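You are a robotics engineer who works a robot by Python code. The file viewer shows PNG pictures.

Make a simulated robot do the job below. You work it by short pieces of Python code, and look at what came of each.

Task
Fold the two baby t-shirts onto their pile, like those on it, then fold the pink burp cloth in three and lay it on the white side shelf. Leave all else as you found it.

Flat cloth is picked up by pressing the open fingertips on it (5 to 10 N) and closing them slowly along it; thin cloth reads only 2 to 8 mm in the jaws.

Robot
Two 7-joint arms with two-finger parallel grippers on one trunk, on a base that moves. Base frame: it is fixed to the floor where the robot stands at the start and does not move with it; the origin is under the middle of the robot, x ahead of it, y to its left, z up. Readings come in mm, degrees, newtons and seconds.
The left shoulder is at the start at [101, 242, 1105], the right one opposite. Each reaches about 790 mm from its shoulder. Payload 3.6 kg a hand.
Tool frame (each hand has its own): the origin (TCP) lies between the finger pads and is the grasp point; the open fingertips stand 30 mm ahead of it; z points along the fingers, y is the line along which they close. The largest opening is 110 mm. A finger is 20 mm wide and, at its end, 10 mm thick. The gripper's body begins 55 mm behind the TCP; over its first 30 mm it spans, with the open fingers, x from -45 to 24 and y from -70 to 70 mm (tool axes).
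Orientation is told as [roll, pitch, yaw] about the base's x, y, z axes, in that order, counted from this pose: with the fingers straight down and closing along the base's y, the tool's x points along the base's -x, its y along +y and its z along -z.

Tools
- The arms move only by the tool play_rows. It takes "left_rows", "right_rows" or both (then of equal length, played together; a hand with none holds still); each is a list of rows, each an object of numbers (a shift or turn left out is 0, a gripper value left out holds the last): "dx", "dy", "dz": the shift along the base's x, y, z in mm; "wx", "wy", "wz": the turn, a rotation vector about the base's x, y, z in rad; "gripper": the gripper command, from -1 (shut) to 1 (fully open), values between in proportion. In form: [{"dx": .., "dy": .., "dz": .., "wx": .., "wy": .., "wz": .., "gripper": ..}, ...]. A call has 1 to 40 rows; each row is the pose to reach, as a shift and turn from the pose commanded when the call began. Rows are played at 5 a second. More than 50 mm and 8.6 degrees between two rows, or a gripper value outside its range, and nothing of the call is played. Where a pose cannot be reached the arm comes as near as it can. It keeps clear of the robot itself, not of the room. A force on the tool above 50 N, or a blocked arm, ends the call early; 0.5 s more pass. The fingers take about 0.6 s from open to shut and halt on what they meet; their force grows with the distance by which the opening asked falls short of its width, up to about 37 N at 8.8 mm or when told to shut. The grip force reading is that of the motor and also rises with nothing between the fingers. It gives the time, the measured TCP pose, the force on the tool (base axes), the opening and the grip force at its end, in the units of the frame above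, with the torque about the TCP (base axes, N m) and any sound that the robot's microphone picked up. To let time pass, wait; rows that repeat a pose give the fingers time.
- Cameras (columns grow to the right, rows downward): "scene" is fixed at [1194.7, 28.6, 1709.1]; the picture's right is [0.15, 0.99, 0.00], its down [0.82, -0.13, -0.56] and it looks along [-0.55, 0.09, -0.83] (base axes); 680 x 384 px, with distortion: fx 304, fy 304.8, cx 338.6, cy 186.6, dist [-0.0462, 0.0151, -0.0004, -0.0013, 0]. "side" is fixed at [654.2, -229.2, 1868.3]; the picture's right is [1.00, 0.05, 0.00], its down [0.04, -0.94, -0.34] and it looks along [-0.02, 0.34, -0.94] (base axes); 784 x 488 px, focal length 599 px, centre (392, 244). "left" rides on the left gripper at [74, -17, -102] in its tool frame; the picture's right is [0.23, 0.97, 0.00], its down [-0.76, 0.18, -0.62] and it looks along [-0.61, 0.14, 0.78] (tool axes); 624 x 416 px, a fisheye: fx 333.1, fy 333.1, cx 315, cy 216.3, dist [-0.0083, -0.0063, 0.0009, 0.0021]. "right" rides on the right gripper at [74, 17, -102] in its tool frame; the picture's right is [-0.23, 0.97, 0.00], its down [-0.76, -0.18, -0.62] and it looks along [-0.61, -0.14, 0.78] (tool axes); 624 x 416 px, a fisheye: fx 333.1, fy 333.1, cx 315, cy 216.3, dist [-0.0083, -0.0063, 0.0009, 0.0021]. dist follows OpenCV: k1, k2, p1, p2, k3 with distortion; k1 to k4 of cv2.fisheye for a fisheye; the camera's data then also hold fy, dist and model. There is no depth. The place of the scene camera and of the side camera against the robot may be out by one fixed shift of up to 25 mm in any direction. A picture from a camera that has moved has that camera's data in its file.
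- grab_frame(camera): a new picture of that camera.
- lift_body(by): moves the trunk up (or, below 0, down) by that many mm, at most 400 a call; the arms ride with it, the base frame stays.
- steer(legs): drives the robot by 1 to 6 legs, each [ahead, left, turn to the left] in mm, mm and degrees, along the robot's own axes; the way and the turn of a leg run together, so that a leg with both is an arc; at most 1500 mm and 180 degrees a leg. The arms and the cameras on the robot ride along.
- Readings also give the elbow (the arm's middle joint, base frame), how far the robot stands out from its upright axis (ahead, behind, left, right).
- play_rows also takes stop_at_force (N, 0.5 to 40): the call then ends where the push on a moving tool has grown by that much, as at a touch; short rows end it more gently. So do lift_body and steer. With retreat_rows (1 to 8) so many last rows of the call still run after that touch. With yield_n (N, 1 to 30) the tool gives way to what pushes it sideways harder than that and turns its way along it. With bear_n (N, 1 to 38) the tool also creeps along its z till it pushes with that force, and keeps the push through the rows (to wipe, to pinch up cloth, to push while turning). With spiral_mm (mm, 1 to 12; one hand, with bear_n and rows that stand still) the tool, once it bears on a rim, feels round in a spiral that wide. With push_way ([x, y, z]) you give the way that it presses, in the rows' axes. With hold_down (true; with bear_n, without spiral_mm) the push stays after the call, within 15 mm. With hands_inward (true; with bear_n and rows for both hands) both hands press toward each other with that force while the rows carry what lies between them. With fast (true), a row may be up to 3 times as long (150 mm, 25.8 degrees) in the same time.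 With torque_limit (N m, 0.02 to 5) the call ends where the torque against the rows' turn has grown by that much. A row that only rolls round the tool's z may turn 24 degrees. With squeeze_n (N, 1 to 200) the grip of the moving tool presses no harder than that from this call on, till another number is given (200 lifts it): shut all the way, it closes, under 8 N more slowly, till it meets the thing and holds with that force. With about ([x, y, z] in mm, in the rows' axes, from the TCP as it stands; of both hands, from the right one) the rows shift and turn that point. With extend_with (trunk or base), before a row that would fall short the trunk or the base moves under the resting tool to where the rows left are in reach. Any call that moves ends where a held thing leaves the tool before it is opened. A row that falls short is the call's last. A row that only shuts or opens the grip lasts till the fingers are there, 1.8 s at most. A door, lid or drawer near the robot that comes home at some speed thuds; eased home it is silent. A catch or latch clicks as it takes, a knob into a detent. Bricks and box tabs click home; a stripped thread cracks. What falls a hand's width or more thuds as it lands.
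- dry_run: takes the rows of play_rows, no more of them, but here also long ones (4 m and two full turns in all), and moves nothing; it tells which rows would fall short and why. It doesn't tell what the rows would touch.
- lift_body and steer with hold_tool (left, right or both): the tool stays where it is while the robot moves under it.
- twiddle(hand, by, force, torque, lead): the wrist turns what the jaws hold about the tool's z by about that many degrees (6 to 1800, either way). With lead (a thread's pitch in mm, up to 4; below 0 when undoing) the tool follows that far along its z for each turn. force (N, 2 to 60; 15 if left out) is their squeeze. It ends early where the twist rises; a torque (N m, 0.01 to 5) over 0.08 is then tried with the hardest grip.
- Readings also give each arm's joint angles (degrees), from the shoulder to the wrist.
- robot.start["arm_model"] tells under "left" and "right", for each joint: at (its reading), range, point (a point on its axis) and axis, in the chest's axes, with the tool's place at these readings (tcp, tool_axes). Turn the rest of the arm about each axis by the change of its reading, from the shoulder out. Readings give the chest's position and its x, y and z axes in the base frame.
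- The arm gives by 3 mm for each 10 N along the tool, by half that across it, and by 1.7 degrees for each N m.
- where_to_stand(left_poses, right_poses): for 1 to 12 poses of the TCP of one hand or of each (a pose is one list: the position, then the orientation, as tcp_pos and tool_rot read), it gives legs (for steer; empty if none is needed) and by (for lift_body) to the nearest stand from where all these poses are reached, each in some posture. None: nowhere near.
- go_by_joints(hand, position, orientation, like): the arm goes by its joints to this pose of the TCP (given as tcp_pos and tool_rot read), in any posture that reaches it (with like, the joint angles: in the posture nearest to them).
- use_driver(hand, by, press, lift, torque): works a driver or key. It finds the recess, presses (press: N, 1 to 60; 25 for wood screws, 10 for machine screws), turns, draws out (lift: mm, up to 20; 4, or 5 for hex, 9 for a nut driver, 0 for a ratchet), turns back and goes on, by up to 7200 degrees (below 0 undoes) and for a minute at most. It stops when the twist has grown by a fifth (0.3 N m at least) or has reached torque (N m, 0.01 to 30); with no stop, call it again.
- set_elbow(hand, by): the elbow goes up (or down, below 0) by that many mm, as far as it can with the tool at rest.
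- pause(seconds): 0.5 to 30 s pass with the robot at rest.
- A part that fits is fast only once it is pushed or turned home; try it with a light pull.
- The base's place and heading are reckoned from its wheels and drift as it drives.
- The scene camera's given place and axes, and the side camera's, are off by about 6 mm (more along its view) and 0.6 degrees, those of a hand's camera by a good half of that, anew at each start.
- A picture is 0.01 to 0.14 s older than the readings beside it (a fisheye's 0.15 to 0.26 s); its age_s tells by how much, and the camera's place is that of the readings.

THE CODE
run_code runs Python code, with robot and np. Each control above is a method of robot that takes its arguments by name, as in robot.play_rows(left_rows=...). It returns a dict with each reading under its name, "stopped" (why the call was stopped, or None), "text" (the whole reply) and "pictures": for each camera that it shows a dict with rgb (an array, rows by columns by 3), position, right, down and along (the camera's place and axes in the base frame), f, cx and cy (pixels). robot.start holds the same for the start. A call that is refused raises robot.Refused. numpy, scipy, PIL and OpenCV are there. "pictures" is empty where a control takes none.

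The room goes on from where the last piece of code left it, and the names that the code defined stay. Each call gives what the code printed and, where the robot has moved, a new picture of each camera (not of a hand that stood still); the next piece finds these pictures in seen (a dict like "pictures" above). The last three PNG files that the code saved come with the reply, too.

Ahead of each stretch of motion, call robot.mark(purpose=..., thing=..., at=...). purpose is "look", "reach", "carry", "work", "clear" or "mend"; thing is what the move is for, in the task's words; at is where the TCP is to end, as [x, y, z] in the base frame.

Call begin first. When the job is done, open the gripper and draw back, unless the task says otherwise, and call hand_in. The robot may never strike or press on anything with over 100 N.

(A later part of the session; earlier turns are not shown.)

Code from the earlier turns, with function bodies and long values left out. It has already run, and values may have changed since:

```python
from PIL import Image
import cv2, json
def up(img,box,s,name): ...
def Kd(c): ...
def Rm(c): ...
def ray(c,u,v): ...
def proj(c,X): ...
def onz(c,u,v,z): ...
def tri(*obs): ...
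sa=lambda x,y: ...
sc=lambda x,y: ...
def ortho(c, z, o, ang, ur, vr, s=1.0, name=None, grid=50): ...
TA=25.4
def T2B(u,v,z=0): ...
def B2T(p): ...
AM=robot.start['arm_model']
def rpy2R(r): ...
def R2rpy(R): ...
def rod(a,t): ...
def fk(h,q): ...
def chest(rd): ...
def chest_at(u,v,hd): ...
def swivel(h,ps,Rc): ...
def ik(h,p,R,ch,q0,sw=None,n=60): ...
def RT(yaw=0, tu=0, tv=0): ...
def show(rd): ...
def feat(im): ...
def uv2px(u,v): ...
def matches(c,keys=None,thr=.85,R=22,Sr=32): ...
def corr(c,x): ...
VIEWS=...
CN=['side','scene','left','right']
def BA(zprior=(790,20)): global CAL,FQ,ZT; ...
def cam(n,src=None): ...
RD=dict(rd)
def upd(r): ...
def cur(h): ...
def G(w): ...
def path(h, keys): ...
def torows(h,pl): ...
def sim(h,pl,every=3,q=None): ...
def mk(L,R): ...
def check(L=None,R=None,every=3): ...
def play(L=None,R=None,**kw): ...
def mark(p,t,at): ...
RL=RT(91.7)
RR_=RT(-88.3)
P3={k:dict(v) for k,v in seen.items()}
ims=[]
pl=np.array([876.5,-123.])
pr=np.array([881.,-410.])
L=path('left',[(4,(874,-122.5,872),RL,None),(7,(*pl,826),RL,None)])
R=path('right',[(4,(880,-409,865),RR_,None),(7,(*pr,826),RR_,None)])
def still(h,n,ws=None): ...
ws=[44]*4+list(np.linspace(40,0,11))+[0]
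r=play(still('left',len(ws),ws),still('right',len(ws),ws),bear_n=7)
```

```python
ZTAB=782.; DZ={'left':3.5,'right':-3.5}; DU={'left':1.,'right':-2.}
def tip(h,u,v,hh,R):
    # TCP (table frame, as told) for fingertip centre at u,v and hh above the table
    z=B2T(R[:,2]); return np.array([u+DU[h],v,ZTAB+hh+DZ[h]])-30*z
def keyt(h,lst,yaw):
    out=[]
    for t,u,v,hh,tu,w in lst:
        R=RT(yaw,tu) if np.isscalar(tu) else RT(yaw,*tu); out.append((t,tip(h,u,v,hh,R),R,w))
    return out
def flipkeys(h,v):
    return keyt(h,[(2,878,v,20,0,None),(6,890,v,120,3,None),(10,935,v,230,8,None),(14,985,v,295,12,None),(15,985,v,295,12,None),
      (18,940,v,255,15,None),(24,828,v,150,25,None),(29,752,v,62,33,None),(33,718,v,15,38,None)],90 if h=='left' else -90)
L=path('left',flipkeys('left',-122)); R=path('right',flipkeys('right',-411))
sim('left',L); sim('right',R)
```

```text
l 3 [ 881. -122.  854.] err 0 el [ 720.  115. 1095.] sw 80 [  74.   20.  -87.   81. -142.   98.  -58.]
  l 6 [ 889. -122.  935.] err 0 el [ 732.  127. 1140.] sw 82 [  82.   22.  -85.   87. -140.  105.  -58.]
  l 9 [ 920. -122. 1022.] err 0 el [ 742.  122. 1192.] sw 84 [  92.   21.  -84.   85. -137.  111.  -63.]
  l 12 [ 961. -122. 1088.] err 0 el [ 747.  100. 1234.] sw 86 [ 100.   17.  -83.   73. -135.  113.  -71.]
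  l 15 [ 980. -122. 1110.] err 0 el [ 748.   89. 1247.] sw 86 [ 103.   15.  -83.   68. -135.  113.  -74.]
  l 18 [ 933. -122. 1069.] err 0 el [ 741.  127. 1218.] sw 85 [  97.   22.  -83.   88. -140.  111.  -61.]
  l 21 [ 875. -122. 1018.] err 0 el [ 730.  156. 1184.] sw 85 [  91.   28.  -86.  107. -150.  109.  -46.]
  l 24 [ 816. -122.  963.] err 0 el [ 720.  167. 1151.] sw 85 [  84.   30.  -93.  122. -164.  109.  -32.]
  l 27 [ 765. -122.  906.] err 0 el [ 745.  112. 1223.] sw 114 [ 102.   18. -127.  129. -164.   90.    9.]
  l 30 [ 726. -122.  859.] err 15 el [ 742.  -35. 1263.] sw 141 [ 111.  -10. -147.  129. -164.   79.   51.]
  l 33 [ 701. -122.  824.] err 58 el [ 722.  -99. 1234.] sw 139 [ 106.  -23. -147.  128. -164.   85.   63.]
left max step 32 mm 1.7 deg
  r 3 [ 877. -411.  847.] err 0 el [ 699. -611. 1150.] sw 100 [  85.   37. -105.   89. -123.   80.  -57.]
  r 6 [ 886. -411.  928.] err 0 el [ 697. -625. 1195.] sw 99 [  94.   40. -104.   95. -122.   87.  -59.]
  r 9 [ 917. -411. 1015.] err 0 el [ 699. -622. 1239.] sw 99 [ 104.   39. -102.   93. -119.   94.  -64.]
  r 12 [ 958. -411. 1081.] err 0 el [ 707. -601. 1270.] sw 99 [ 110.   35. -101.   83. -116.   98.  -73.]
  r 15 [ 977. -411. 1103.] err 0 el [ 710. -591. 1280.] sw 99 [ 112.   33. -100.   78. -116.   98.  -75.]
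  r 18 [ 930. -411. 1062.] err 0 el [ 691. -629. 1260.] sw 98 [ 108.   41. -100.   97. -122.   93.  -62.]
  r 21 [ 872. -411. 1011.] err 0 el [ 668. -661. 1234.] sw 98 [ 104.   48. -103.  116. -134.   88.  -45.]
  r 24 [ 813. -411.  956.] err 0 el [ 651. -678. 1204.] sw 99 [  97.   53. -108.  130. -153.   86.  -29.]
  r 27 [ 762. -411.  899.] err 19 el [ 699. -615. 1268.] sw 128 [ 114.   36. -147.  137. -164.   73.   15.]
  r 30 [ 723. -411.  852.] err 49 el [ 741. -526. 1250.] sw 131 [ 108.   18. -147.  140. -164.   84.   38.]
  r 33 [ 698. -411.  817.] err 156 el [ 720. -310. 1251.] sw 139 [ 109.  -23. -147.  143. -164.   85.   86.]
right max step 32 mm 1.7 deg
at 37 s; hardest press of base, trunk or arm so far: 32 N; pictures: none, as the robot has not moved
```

```python
def flipkeys(h,v,te,tv=0):
    return keyt(h,[(2,878,v,20,0,None),(6,890,v,120,3,None),(10,940,v,230,8,None),(14,995,v,295,12,None),(15,995,v,295,12,None),
      (18,952,v,255,12,None),(24,840,v,150,(te,tv*.6),None),(29,764,v,62,(te,tv*.9),None),(33,730,v,12,(te,tv),None)],90 if h=='left' else -90)
def summ(h,pl,q=None):
    q=np.array(RD[h+'_joint angles'],float) if q is None else q; ch=chest(RD); E=[];Q=[];er=[]
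    for p,R,w in pl:
        q,e,el,s=ik(h,T2B(*p),R,ch,q); E.append(el);Q.append(q);er.append(e)
    E=np.array(E);Q=np.array(Q); lim=np.array(AM[h]['range']); mg=np.minimum(Q-lim[:,0],lim[:,1]-Q).min(0)
    print(h,'err',round(max(er)),'elbow v',E[:,1].min().round(),E[:,1].max().round(),'zmin',E[:,2].min().round(),'margins',mg.round(),'end',q.round(),'sw',round(s)); return q
for te in (0,10,20):
    for tv in (0,-15,15):
        print(te,tv); summ('left',path('left',flipkeys('left',-122,te,-tv))); summ('right',path('right',flipkeys('right',-411,te,tv)))
p,Ra=cur('right'); q=ik('right',T2B(*p),Ra,chest(RD),RD['right_joint angles'],120)[0]
for te in (0,10,20): summ('right',path('right',flipkeys('right',-411,te)),q)
```

```text
0 0
left err 0 elbow v 81.0 161.0 zmin 1062.0 margins [67. 36. 54. 32. 10. 51. 96.] end [  66.   28.  -93.  112. -154.  101.  -35.] sw 77
right err 0 elbow v -662.0 -583.0 zmin 1133.0 margins [59. 54. 35. 24. 23. 65. 95.] end [  80.   48. -112.  119. -141.   79.  -33.] sw 100
0 -15
left err 0 elbow v 81.0 127.0 zmin 1079.0 margins [67. 36. 45. 39.  9. 46. 96.] end [  73.   17. -102.  104. -155.  114.  -35.] sw 84
right err 0 elbow v -626.0 -583.0 zmin 1133.0 margins [59. 54. 28. 28. 19. 65. 95.] end [  85.   35. -119.  116. -145.   94.  -29.] sw 104
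0 15
left err 0 elbow v 81.0 208.0 zmin 1042.0 margins [67. 36. 60. 28. 15. 51. 96.] end [  55.   38.  -82.  116. -149.   86.  -40.] sw 73
right err 0 elbow v -698.0 -583.0 zmin 1131.0 margins [59. 54. 42. 25. 34. 65. 95.] end [  73.   59. -105.  119. -130.   62.  -42.] sw 100
10 0
left err 0 elbow v 81.0 165.0 zmin 1074.0 margins [67. 36. 46. 25.  0. 51. 96.] end [  69.   29. -101.  118. -164.   99.  -24.] sw 82
right err 0 elbow v -671.0 -583.0 zmin 1132.0 margins [59. 54. 32. 18.  6. 65. 95.] end [  79.   50. -115.  126. -158.   79.  -23.] sw 101
10 -15
left err 0 elbow v 81.0 128.0 zmin 1079.0 margins [67. 36. 39. 33.  0. 48. 96.] end [  74.   16. -108.  110. -164.  114.  -27.] sw 86
right err 0 elbow v -634.0 -583.0 zmin 1133.0 margins [59. 54. 24. 21.  4. 65. 95.] end [  85.   36. -123.  122. -160.   96.  -20.] sw 104
10 15
left err 0 elbow v 81.0 215.0 zmin 1041.0 margins [67. 36. 60. 21.  1. 51. 96.] end [  54.   40.  -86.  122. -163.   84.  -29.] sw 73
right err 0 elbow v -707.0 -583.0 zmin 1129.0 margins [59. 54. 41. 18. 16. 65. 95.] end [  70.   61. -106.  125. -148.   58.  -28.] sw 101
20 0
left err 0 elbow v 81.0 166.0 zmin 1079.0 margins [67. 36. 17. 20.  0. 51. 96.] end [  91.   17. -130.  123. -164.   83.   11.] sw 109
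right err 19 elbow v -677.0 -583.0 zmin 1133.0 margins [59. 54.  0. 12.  0. 65. 95.] end [ 100.   34. -147.  131. -164.   69.   16.] sw 127
20 -15
left err 0 elbow v 67.0 136.0 zmin 1079.0 margins [67. 33. 24. 27.  0. 48. 96.] end [  84.   10. -123.  115. -164.  106.   -8.] sw 101
right err 0 elbow v -644.0 -539.0 zmin 1133.0 margins [59. 43.  1. 15.  0. 65. 95.] end [  99.   20. -146.  127. -164.   84.   10.] sw 128
20 15
left err 28 elbow v 81.0 209.0 zmin 1079.0 margins [67. 36.  7. 16.  0. 51. 96.] end [  97.   21. -140.  127. -164.   63.   34.] sw 121
right err 14 elbow v -714.0 -583.0 zmin 1108.0 margins [59. 54. 40. 13.  0. 65. 95.] end [  58.   64.  -98.  130. -164.   61.  -19.] sw 97
right err 0 elbow v -632.0 -567.0 zmin 1184.0 margins [47. 50. 12. 24. 33. 81. 98.] end [  98.   39. -135.  119. -131.   60.  -18.] sw 119
right err 0 elbow v -640.0 -567.0 zmin 1184.0 margins [47. 50. 10. 18. 12. 81. 98.] end [  97.   41. -137.  126. -152.   65.   -4.] sw 119
right err 19 elbow v -645.0 -567.0 zmin 1184.0 margins [47. 50.  0. 12.  0. 81. 98.] end [ 100.   34. -147.  131. -164.   69.   16.] sw 127
at 37 s; hardest press of base, trunk or arm so far: 32 N; pictures: none, as the robot has not moved
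```

```python
mark('work','purple baby t-shirt',(990,-411,1105))
def upkeys(h,v,tv):
    return keyt(h,[(2,878,v,20,0,None),(6,890,v,120,(3,tv*.3),None),(10,940,v,230,(8,tv*.6),None),(14,998,v,295,(12,tv),None)],90 if h=='left' else -90)
L=path('left',upkeys('left',-122,0)); R=path('right',upkeys('right',-411,-8))
summ('left',L); summ('right',R)
r=play(L,R)
```

```text
left err 0 elbow v 78.0 127.0 zmin 1079.0 margins [67. 36. 60. 56. 22. 52. 95.] end [ 103.   13.  -84.   63. -134.  112.  -77.] sw 86
right err 0 elbow v -618.0 -560.0 zmin 1133.0 margins [56. 49. 42. 48. 40. 62. 94.] end [ 114.   26. -105.   72. -119.  102.  -78.] sw 105
left: T[ 992.7 -121.2 1106.9] rpy[-11.7  -0.3 115.4] F[ 0.1 -0.8  0.2] w4.4 gf6.7 el[ 751.   80. 1250.] q[ 103.   13.  -85.   63. -133.  111.  -76.]
right: T[ 990.  -407.9 1099.4] rpy[ 12.2  -7.8 -64.4] F[-0.5  1.  -0.4] w4.1 gf12.4 el[ 722. -563. 1290.] q[ 114.   27. -105.   73. -119.  101.  -77.]
left joints allow a turn about the tool's z of: [100.0, -260.0] | right joints allow a turn about the tool's z of: [270.0, -100.0] | robot x, y, heading: [426.7, -20.9, 25.2] | chest [ 423. -205. 1216.] t 40.8
l swivel 88; r swivel 104;
at 41 s; hardest press of base, trunk or arm so far: 32 N; pictures: scene, right, left, side
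```

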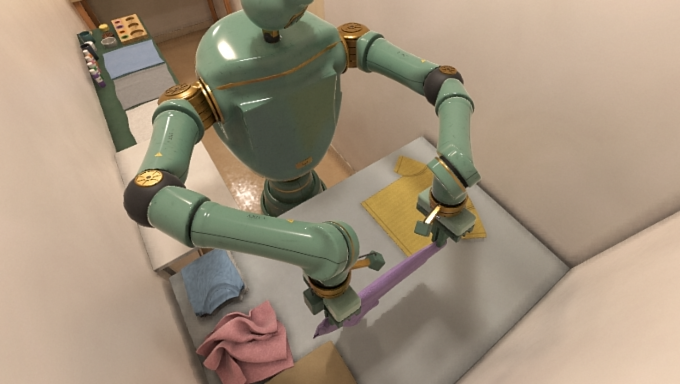

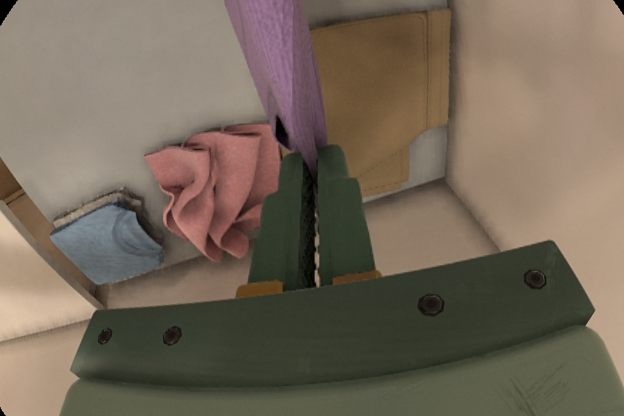

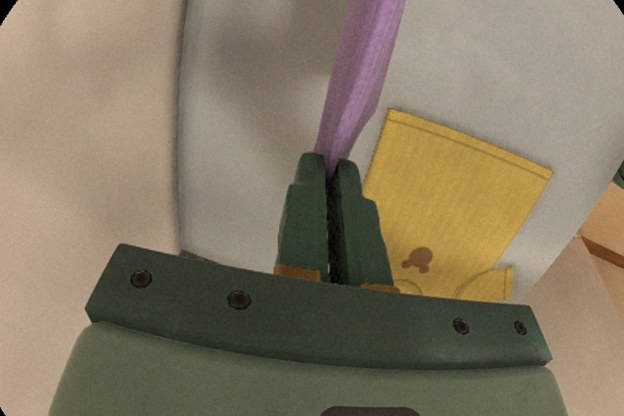

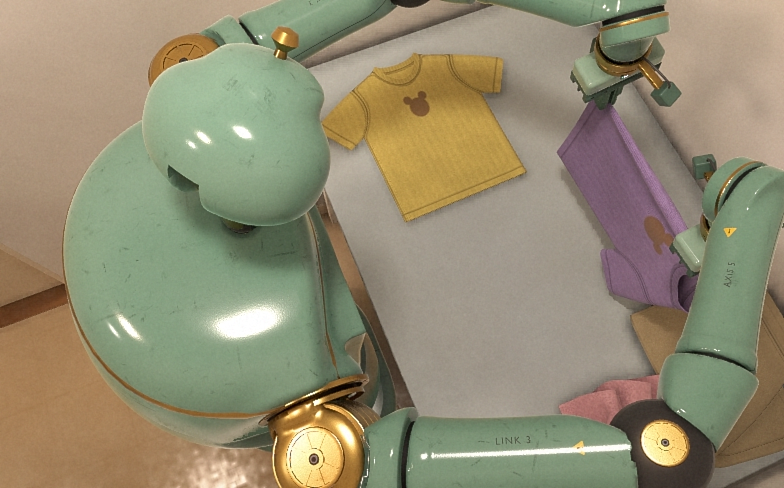

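```python
mark('work','purple baby t-shirt',(725,-411,820))
def laykeys(h,v,tv,ue=728):
    d=ue-730
    return keyt(h,[(1,992+d*.1,v,290,(12,tv),None),(4,952+d,v,255,(12,tv),None),(11,840+d,v,150,(10,tv),None),(17,764+d,v,62,(8,tv),None),(22,730+d,v,12,(8,tv),None)],90 if h=='left' else -90)
L=path('left',laykeys('left',-122,0)); R=path('right',laykeys('right',-411,-10))
summ('left',L); summ('right',R)
r=play(L,R)
```

```text
left err 0 elbow v 86.0 164.0 zmin 1067.0 margins [67. 37. 48. 26.  1. 53. 98.] end [  67.   29.  -99.  118. -163.  100.  -27.] sw 79
right err 0 elbow v -635.0 -560.0 zmin 1141.0 margins [56. 49. 27. 20.  7. 62. 96.] end [  84.   40. -120.  123. -157.   90.  -21.] sw 103
left: T[ 724.9 -122.6  827.5] rpy[ -8.1   0.  115.7] F[-0.  -0.5  0.2] w4.4 gf6.5 el[ 711.  154. 1101.] q[  76.   27. -108.  118. -156.   92.  -17.]
right: T[ 721.4 -405.1  820.2] rpy[  7.8 -10.3 -64.6] F[0.  0.5 0.3] w4.1 gf12.1 el[ 687. -628. 1142.] q[  84.   40. -121.  123. -156.   90.  -21.]
left joints allow a turn about the tool's z of: [200.0, -200.0] | right joints allow a turn about the tool's z of: [200.0, -170.0] | robot x, y, heading: [426.8, -20.9, 25.2] | chest [ 423. -204. 1216.] t 47.0
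l swivel 89; r swivel 103;
at 47 s; hardest press of base, trunk or arm so far: 32 N; pictures: scene, right, left, side
```

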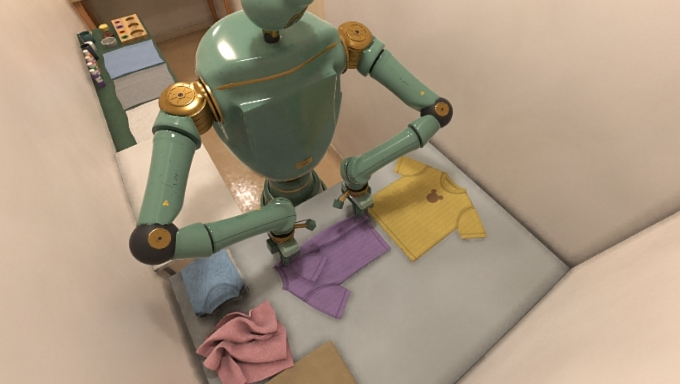

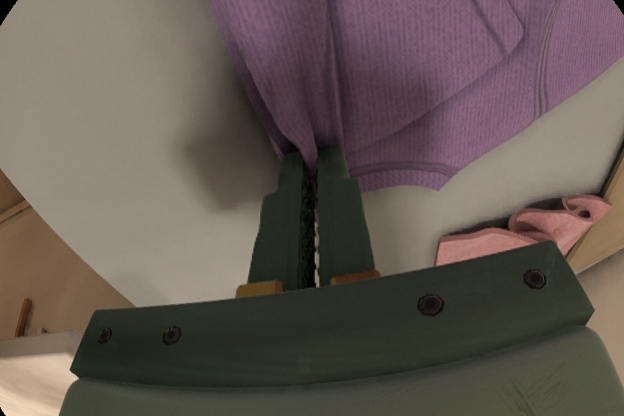

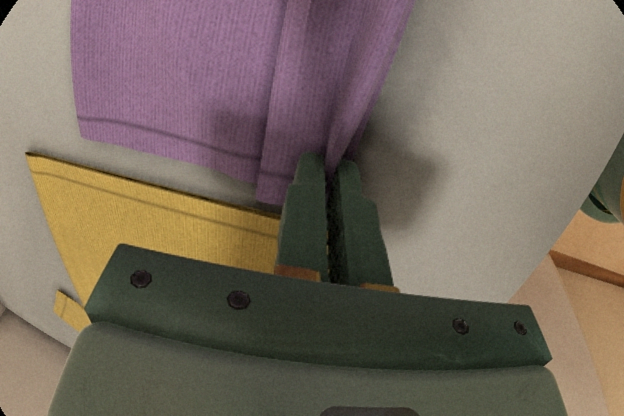

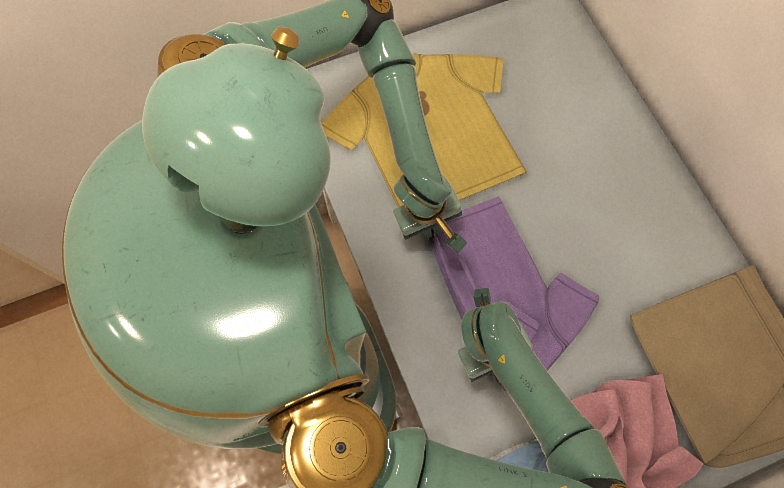

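```python
mark('clear','purple baby t-shirt',(800,-380,930))
def relkeys(h,v,tv,v2,ue=728):
    return keyt(h,[(1,ue-4,v,12,(8,tv),14),(2,ue-12,v,13,(8,tv),32),(3,ue-15,v,18,(8,tv),32),(5,ue-12,v,60,(6,tv),32),(9,ue+70,v2,130,(0,tv*.5),32)],90 if h=='left' else -90)
L=path('left',relkeys('left',-122,0,-118)); R=path('right',relkeys('right',-411,-10,-385))
summ('left',L); summ('right',R)
r=play(L,R)
def maps(z=785,ur=(560,1080),vr=(-560,60),s=1.4,names=('scene','side','left','right'),src=None,name='a.png'):
    ims=[ortho(cam(n,src),z,(0,0),TA,ur,vr,s,None,50) for n in names]
    if len(ims)==4: im=np.vstack([np.hstack(ims[:2]),np.hstack(ims[2:])])
    else: im=np.hstack(ims)
    Image.fromarray(im).save(name)
def grab(*ns):
    return {n:robot.grab_frame(camera=n)['pictures'][n] for n in (ns or CN)}
```

```text
left err 0 elbow v 154.0 164.0 zmin 1100.0 margins [ 79.  50.  38.  20.   7.  65. 133.] end [  91.   28.  -97.  109. -129.   99.  -39.] sw 92
right err 0 elbow v -643.0 -626.0 zmin 1140.0 margins [ 72.  63.  26.  14.   5.  69. 129.] end [  98.   40. -108.  115. -126.   94.  -43.] sw 101
left: T[ 799.2 -118.5  945.4] rpy[  0.1   0.  115.1] F[-0.2 -0.  -0.1] w31.5 gf0.0 el[ 729.  159. 1179.] q[  91.   28.  -97.  109. -129.   99.  -39.]
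right: T[ 796.4 -381.9  938.3] rpy[  0.2  -4.8 -64.6] F[-0.1  0.3  0.1] w32.4 gf0.1 el[ 698. -626. 1209.] q[  98.   40. -107.  115. -127.   95.  -43.]
left joints allow a turn about the tool's z of: [140.0, -230.0] | right joints allow a turn about the tool's z of: [240.0, -140.0] | robot x, y, heading: [426.7, -20.9, 25.2] | chest [ 422. -204. 1216.] t 49.3
l swivel 92; r swivel 101;
at 49 s; hardest press of base, trunk or arm so far: 32 N; pictures: scene, right, left, side
```

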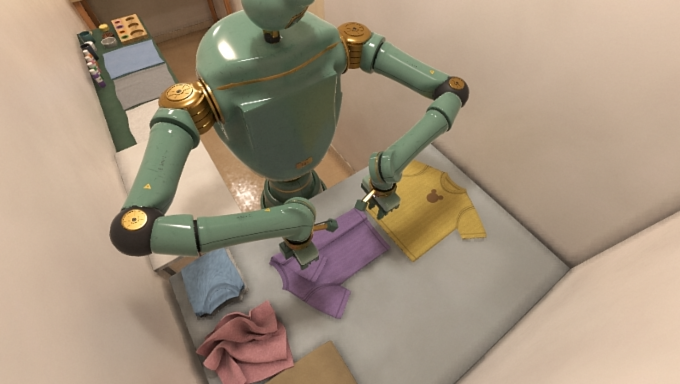

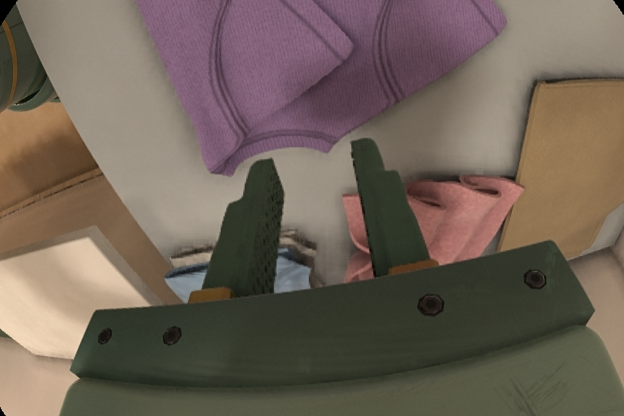

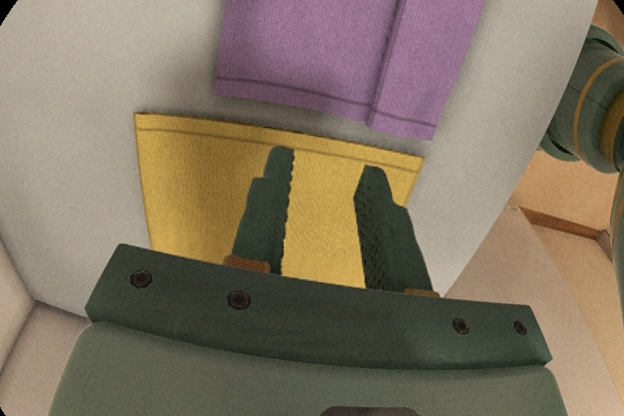

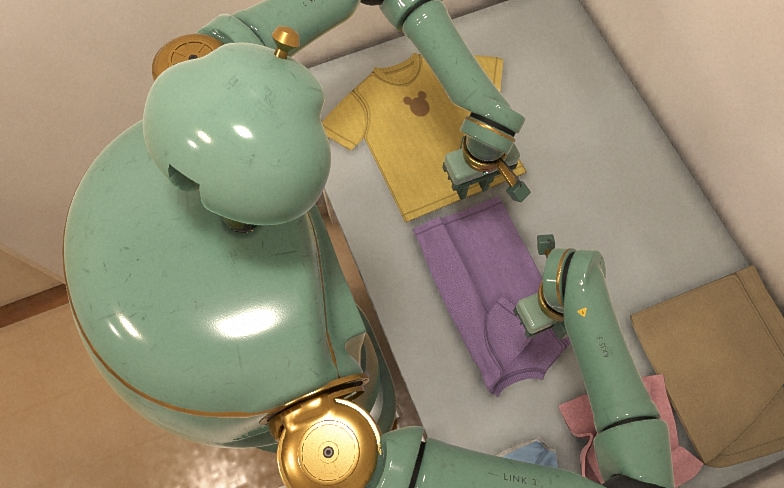

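```python
maps(ur=(640,1060),vr=(-520,-40),s=1.8)
```

```text
at 49 s; hardest press of base, trunk or arm so far: 32 N; pictures: a.png
```

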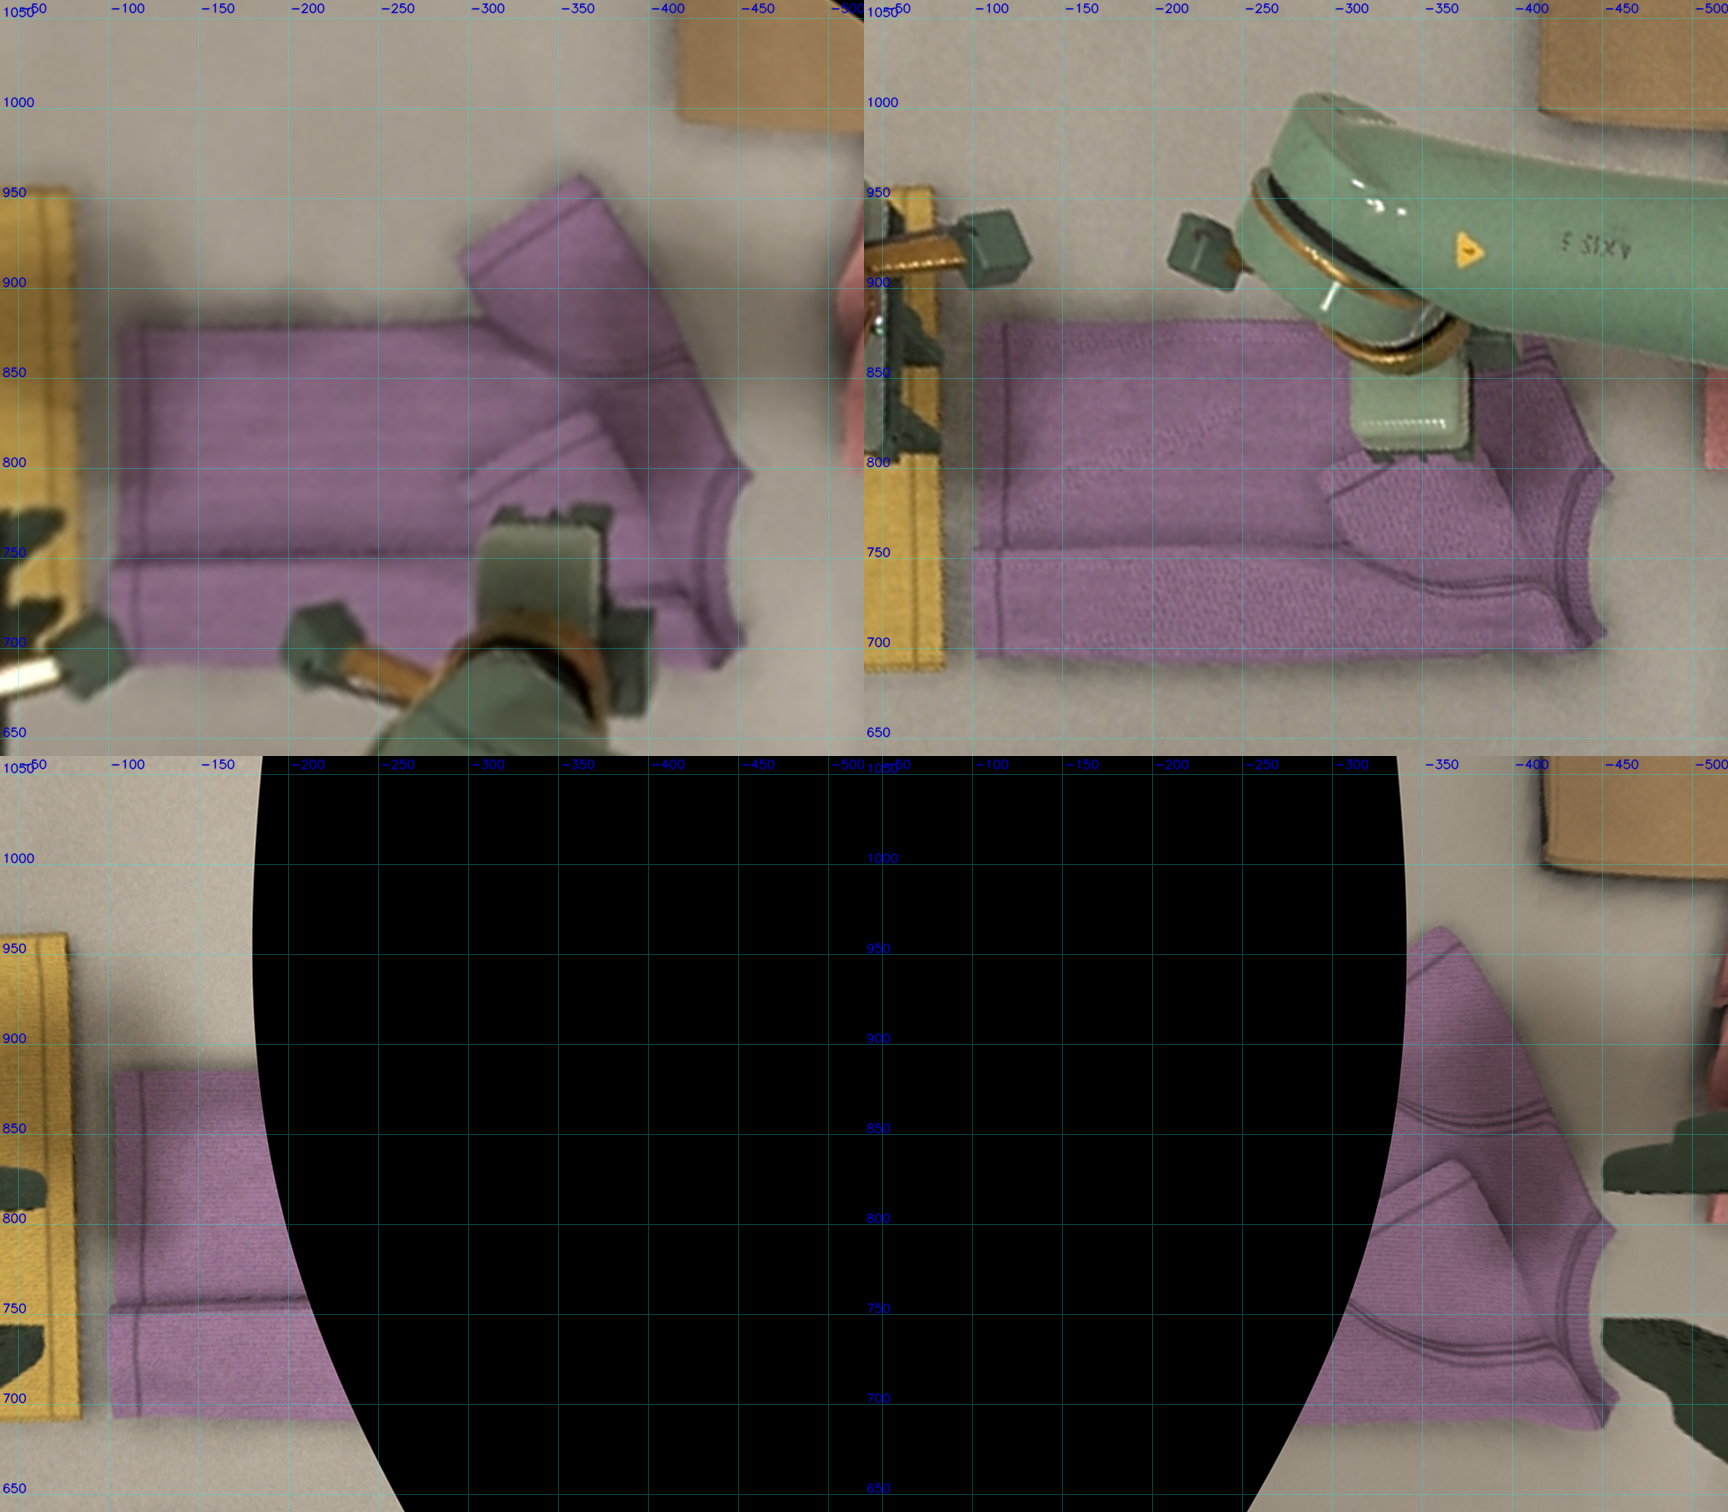

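```python
from scipy.optimize import minimize
def fold2d(Lf,c=1.,Lb=6.,n=70):
    Ltot=Lf+Lb; ds=Ltot/n; s=(np.arange(n)+.5)*ds
    th0=np.pi*np.clip((s-(Lb-1.1))/2.2,0,1)+0.25*(s>Lb+1.1)
    def E(th):
        z=np.cumsum(np.sin(th))*ds; zm=z-.5*np.sin(th)*ds; d=np.diff(np.r_[0,th])
        fl=np.where(s>Lb,0.12,0); pen=np.minimum(z-fl,0)
        e=.5*np.sum(d**2)/ds+np.sum(zm)*ds+200*np.sum(pen**2)*ds
        gz=ds+400*pen*ds; g=(np.cumsum(gz[::-1])[::-1]-.5*ds)*np.cos(th)*ds+(d-np.r_[d[1:],0])/ds
        return e,g
    th=minimize(E,th0,jac=True,method='L-BFGS-B',options=dict(maxiter=5000)).x
    x=np.cumsum(np.cos(th))*ds; z=np.cumsum(np.sin(th))*ds
    return x,z,Ltot
for Lf in (8,6,5,4,3.5,3,2.7,2.4,2.1):
    x,z,Lt=fold2d(Lf); print(Lf,'visible flap',round(x.max()-x[-1],2),'loss',round(Lt-x.max()-(x.max()-x[-1]),2),'height',round(z.max(),2),'end z',round(z[-1],2))
up(seen['side']['rgb'],(400,180,580,410),5,'a.png')
up(seen['left']['rgb'],(200,0,500,180),4,'b.png')
up(seen['right']['rgb'],(130,0,400,190),4,'c.png')
```

```text
8 visible flap 7.0 loss 0.65 height 0.92 end z 0.12
6 visible flap 5.02 loss 0.66 height 0.92 end z 0.12
5 visible flap 4.06 loss 0.66 height 0.91 end z 0.12
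4 visible flap 3.02 loss 0.67 height 0.95 end z 0.11
3.5 visible flap 2.44 loss 0.75 height 0.99 end z 0.11
3 visible flap 0.0 loss 0.01 height 0.12 end z 0.12
2.7 visible flap 0.0 loss 0.01 height 0.12 end z 0.12
2.4 visible flap 0.0 loss 0.01 height 0.12 end z 0.12
2.1 visible flap 0.0 loss 0.01 height 0.12 end z 0.12
at 49 s; hardest press of base, trunk or arm so far: 32 N; pictures: a.png, b.png, c.png
```

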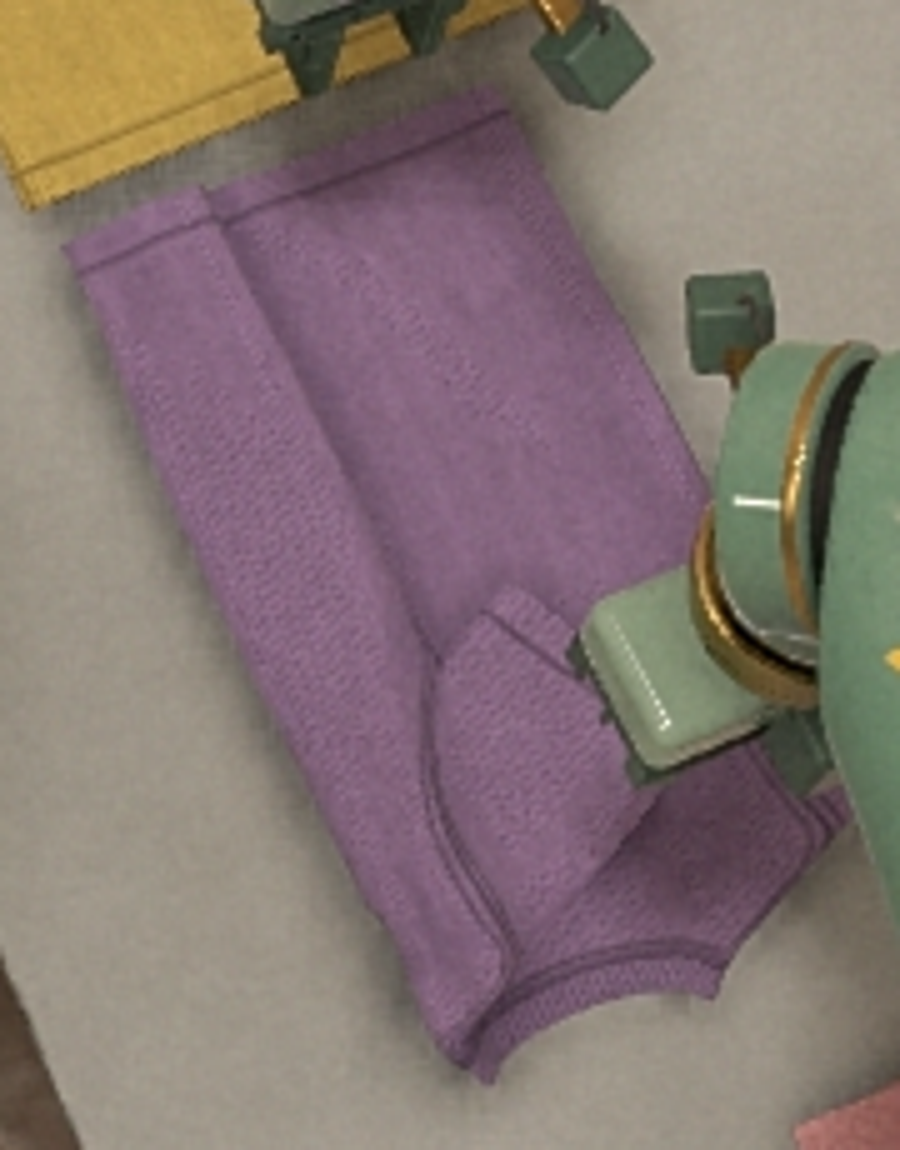

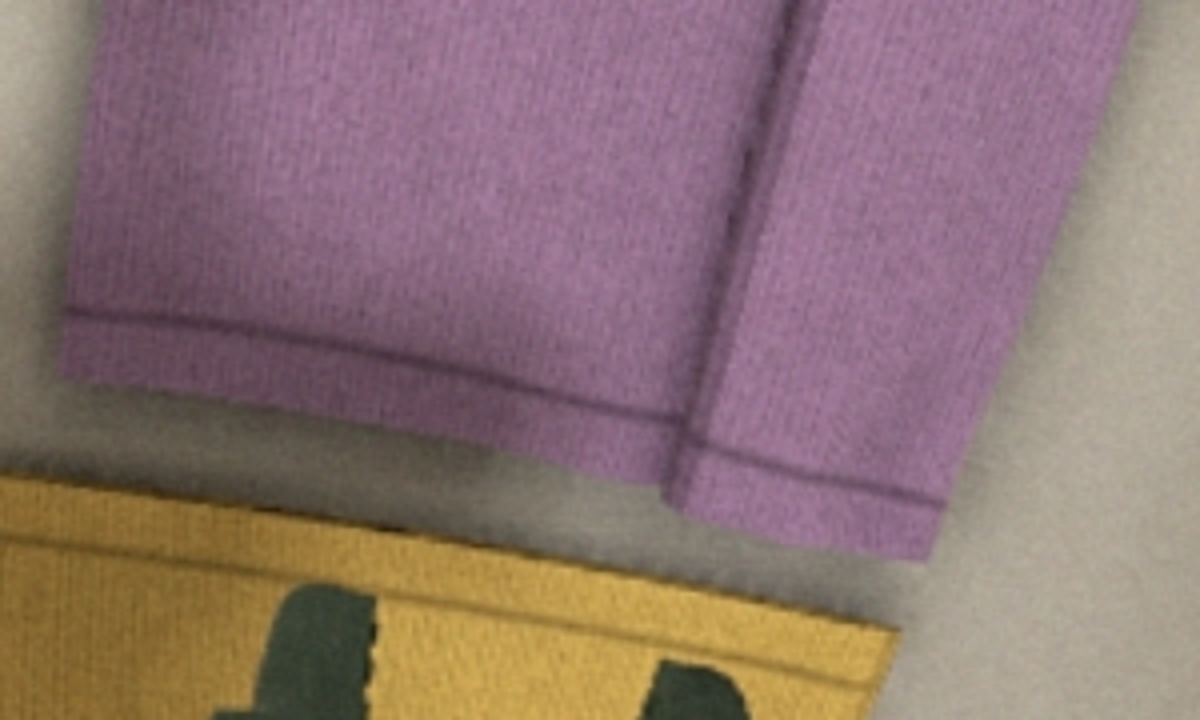

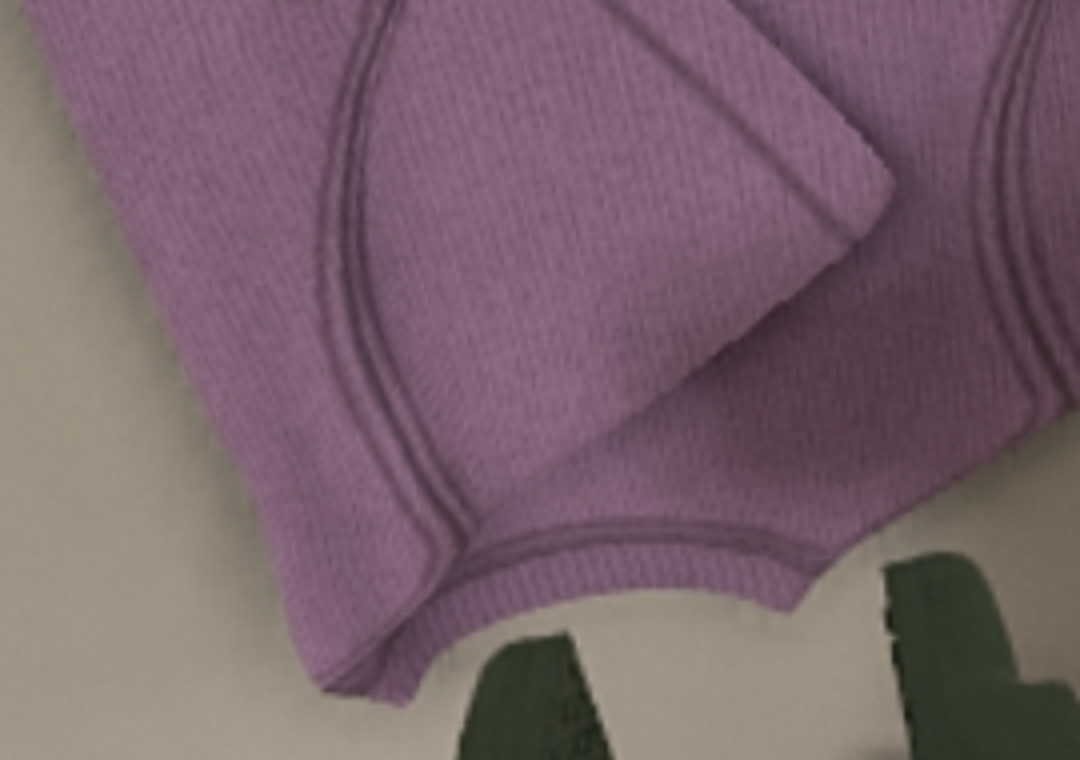

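```python
mark('reach','purple baby t-shirt',(930,-357,812))
L=path('left',keyt('left',[(4,850,-119,70,0,28),(8,863,-119,8,0,28)],90))
R=path('right',keyt('right',[(4,905,-364,72,0,30),(8,932,-357,8,0,30)],-90))
summ('left',L); summ('right',R)
r=play(L,R)
def near(z=784,half=70,s=4,name='a.png',src=None,hs=('left','right')):
    ims=[]
    for h in hs:
        p,Ra=cur(h); t=p+30*B2T(Ra[:,2]); u0=round(t[0]/10)*10; v0=round(t[1]/10)*10
        ims.append(ortho(cam(h,src),z,(0,0),TA,(u0-half,u0+half),(v0-half,v0+half),s,None,10 if s>=4 else 20))
    Image.fromarray(np.hstack(ims)).save(name)
near(src=grab('left','right'),s=5)
```

```text
left err 0 elbow v 117.0 153.0 zmin 1112.0 margins [ 81.  43.  47.  40.  34.  67. 123.] end [  78.   20. -100.   82. -130.   85.  -49.] sw 91
right err 0 elbow v -612.0 -530.0 zmin 1125.0 margins [ 74.  44.  40.  39.  39.  72. 107.] end [  81.   21. -104.   65. -118.   78.  -65.] sw 99
left: T[ 863.5 -118.6  822.8] rpy[  0.   -0.3 115.6] F[-0.1 -0.  -0.2] w27.6 gf0.0 el[ 729.  117. 1113.] q[  79.   20. -101.   82. -130.   85.  -48.]
right: T[ 929.7 -357.9  815.8] rpy[ -0.2  -0.1 -65. ] F[ 0.  -0.2 -0.1] w29.4 gf0.1 el[ 730. -531. 1125.] q[  81.   21. -104.   65. -118.   78.  -65.]
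left joints allow a turn about the tool's z of: [130.0, -240.0] | right joints allow a turn about the tool's z of: [250.0, -110.0] | robot x, y, heading: [426.7, -20.9, 25.2] | chest [ 423. -204. 1216.] t 51.4
l swivel 92; r swivel 99;
at 51 s; hardest press of base, trunk or arm so far: 32 N; pictures: scene, right, left, side, a.png
```

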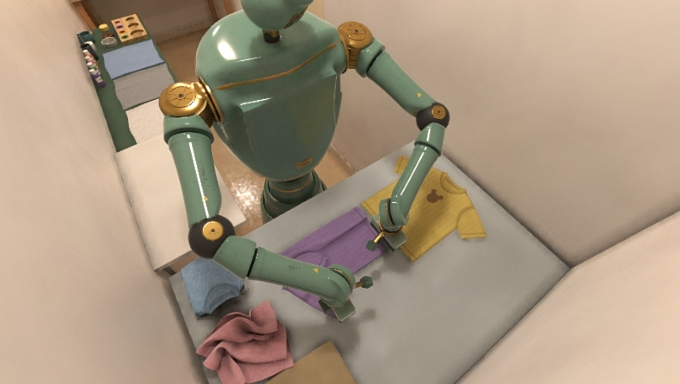

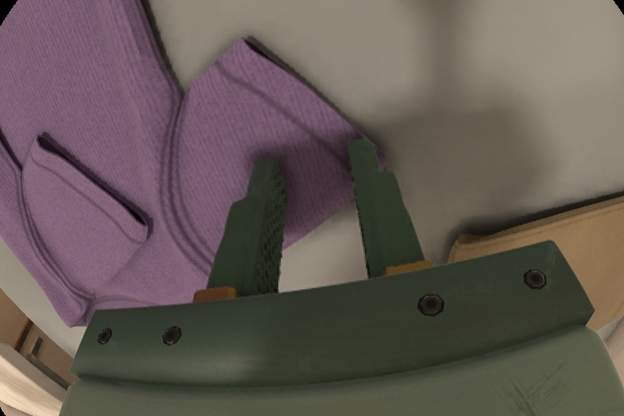

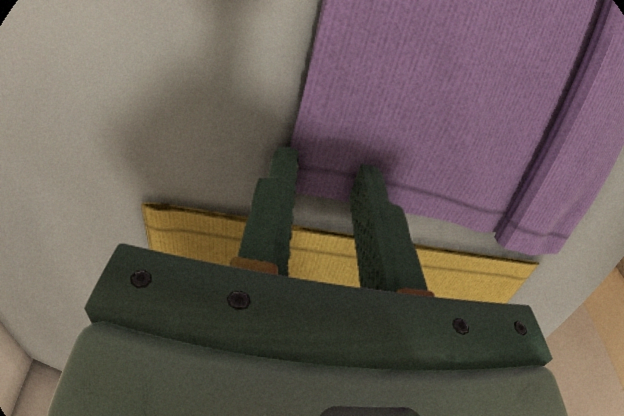

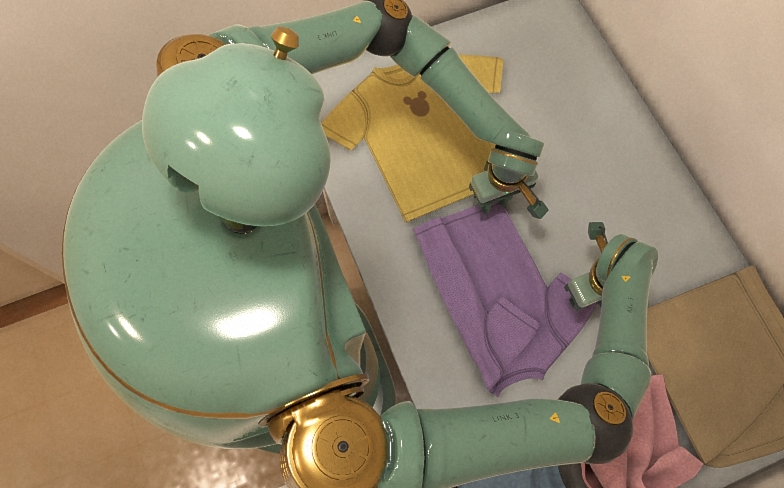

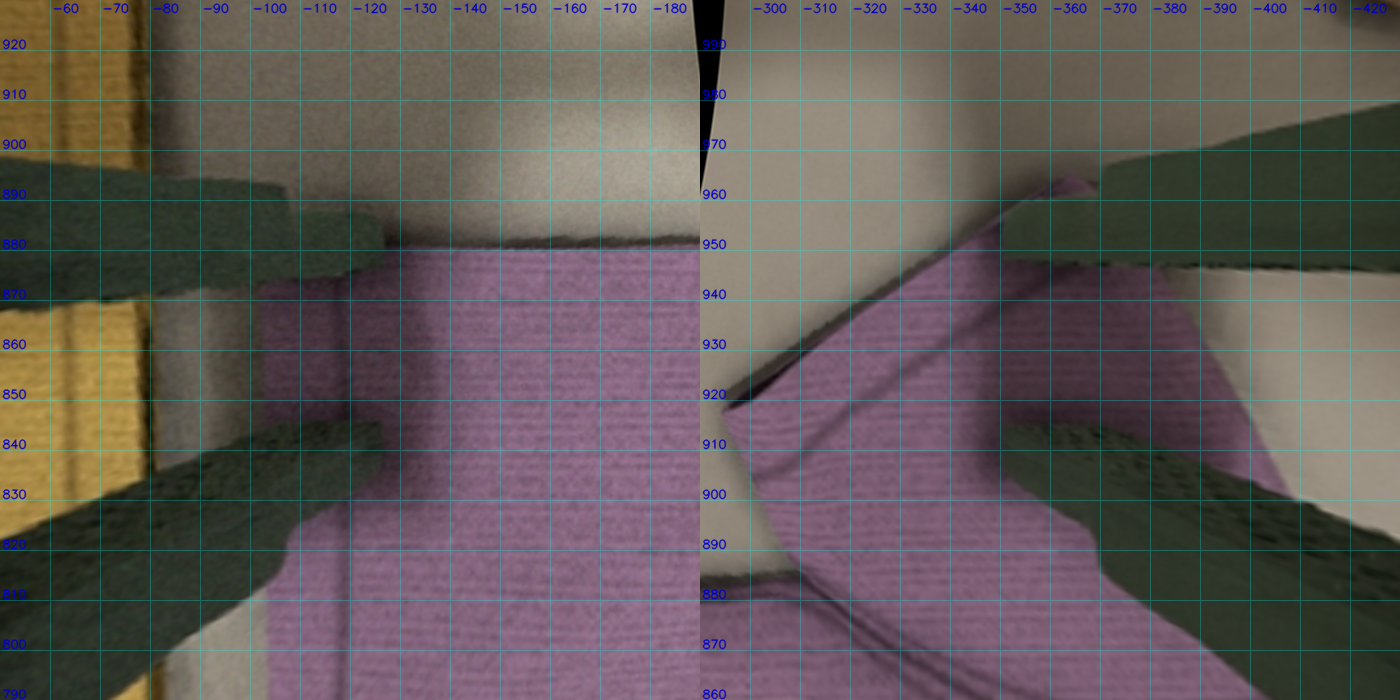

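```python
def pinchrows(h,w0,shift,npress=6,ncl=8):
    # shift: table-frame vector that the TCP makes while closing
    p,Ra=cur(h); out=[(p,Ra,None)]*npress
    for i in range(1,ncl+1):
        f=i/ncl; out.append((p+np.array(shift,float)*f,Ra,w0*(1-f)))
    out.append(out[-1]); return out
mark('work','purple baby t-shirt',(917,-357,809))
r=play(pinchrows('left',28,(-11,0,0),7),pinchrows('right',30,(-12,0,0),7),bear_n=7)
```

```text
left: T[ 853.3 -118.6  816.5] rpy[ -0.2  -0.2 115.4] F[ 0.5 -0.7  8. ] w3.9 gf27.6 el[ 726.  120. 1109.] q[  78.   21. -101.   84. -131.   84.  -46.]
right: T[ 919.5 -357.4  808.7] rpy[  0.3  -0.2 -64.7] F[2.  0.8 6.2] w2.1 gf16.0 el[ 728. -536. 1122.] q[  81.   22. -105.   68. -119.   77.  -62.]
left joints allow a turn about the tool's z of: [130.0, -240.0] | right joints allow a turn about the tool's z of: [250.0, -110.0] | robot x, y, heading: [426.7, -20.9, 25.2] | chest [ 422. -204. 1216.] t 55.0
l swivel 92; r swivel 99;
at 55 s; hardest press of base, trunk or arm so far: 32 N; pictures: scene, right, left, side
```

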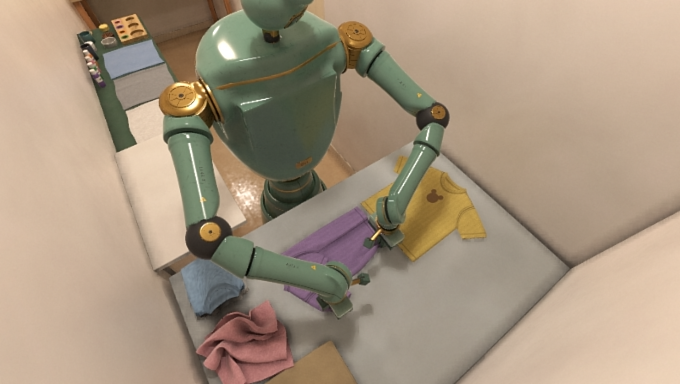

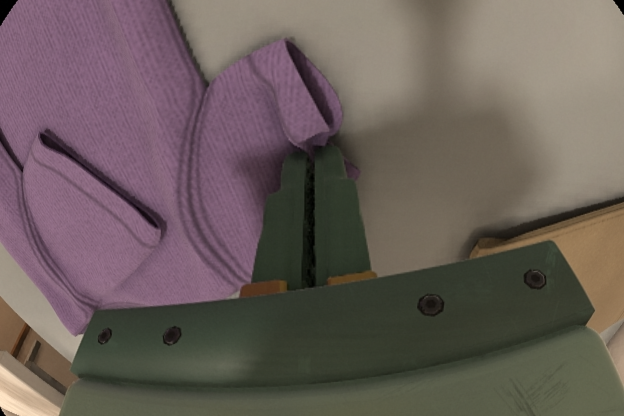

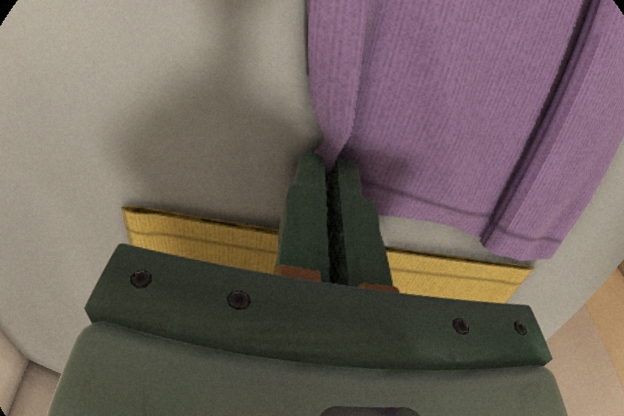

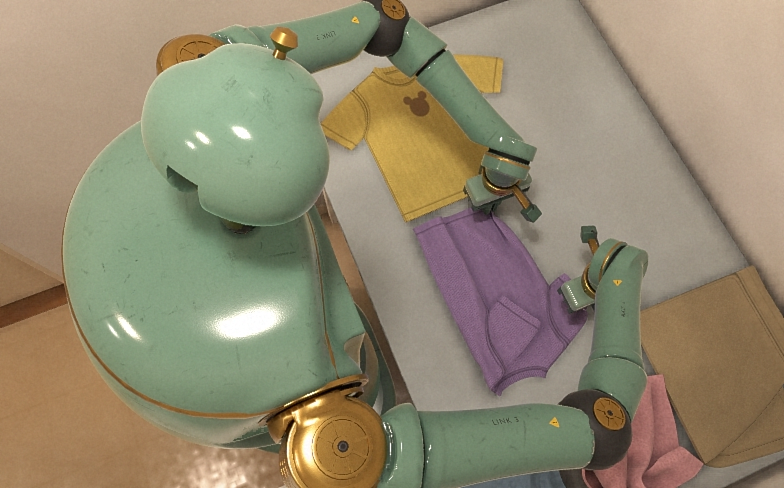

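```python
mark('work','purple baby t-shirt',(745,-355,830))
def arc(h,u0,u1,v0,v1,H,h1,te,tv,n,yaw):
    ks=[]
    for i in range(1,n+1):
        f=i/n; f=.5*f+.5*(1-np.cos(np.pi*f))/2; th=np.pi*f
        ks.append((i,(u0+u1)/2+(u0-u1)/2*np.cos(th),v0+(v1-v0)*f,H*np.sin(th)+h1*f,(te*f,tv*f),None))
    return path(h,keyt(h,ks,yaw))
L=arc('left',852,809,-119,-119,20,16,20,0,16,90); R=arc('right',921,749,-357,-357,66,20,12,-8,16,-90)
summ('left',L); summ('right',R)
r=play(L,R)
```

```text
left err 0 elbow v 121.0 152.0 zmin 1110.0 margins [ 90.  44.  38.  34.   1.  77. 126.] end [  78.   26. -109.  110. -163.   87.  -18.] sw 93
right err 0 elbow v -601.0 -539.0 zmin 1127.0 margins [ 79.  45.  28.  23.   7.  73. 111.] end [  85.   31. -119.  120. -157.   91.  -16.] sw 102
left: T[ 799.4 -118.6  826.1] rpy[-20.    0.1 115.6] F[-0.3  0.4  0.6] w3.9 gf27.1 el[ 720.  148. 1119.] q[  80.   26. -112.  110. -162.   85.  -14.]
right: T[ 738.9 -353.2  824.8] rpy[ 11.7  -8.  -64.9] F[ 0.1  0.  -0.1] w2.1 gf15.4 el[ 712. -586. 1139.] q[  84.   31. -119.  120. -157.   91.  -16.]
left joints allow a turn about the tool's z of: [190.0, -190.0] | right joints allow a turn about the tool's z of: [190.0, -180.0] | robot x, y, heading: [426.7, -20.9, 25.2] | chest [ 422. -204. 1216.] t 58.6
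l swivel 96; r swivel 101;
at 59 s; hardest press of base, trunk or arm so far: 32 N; pictures: scene, right, left, side
```

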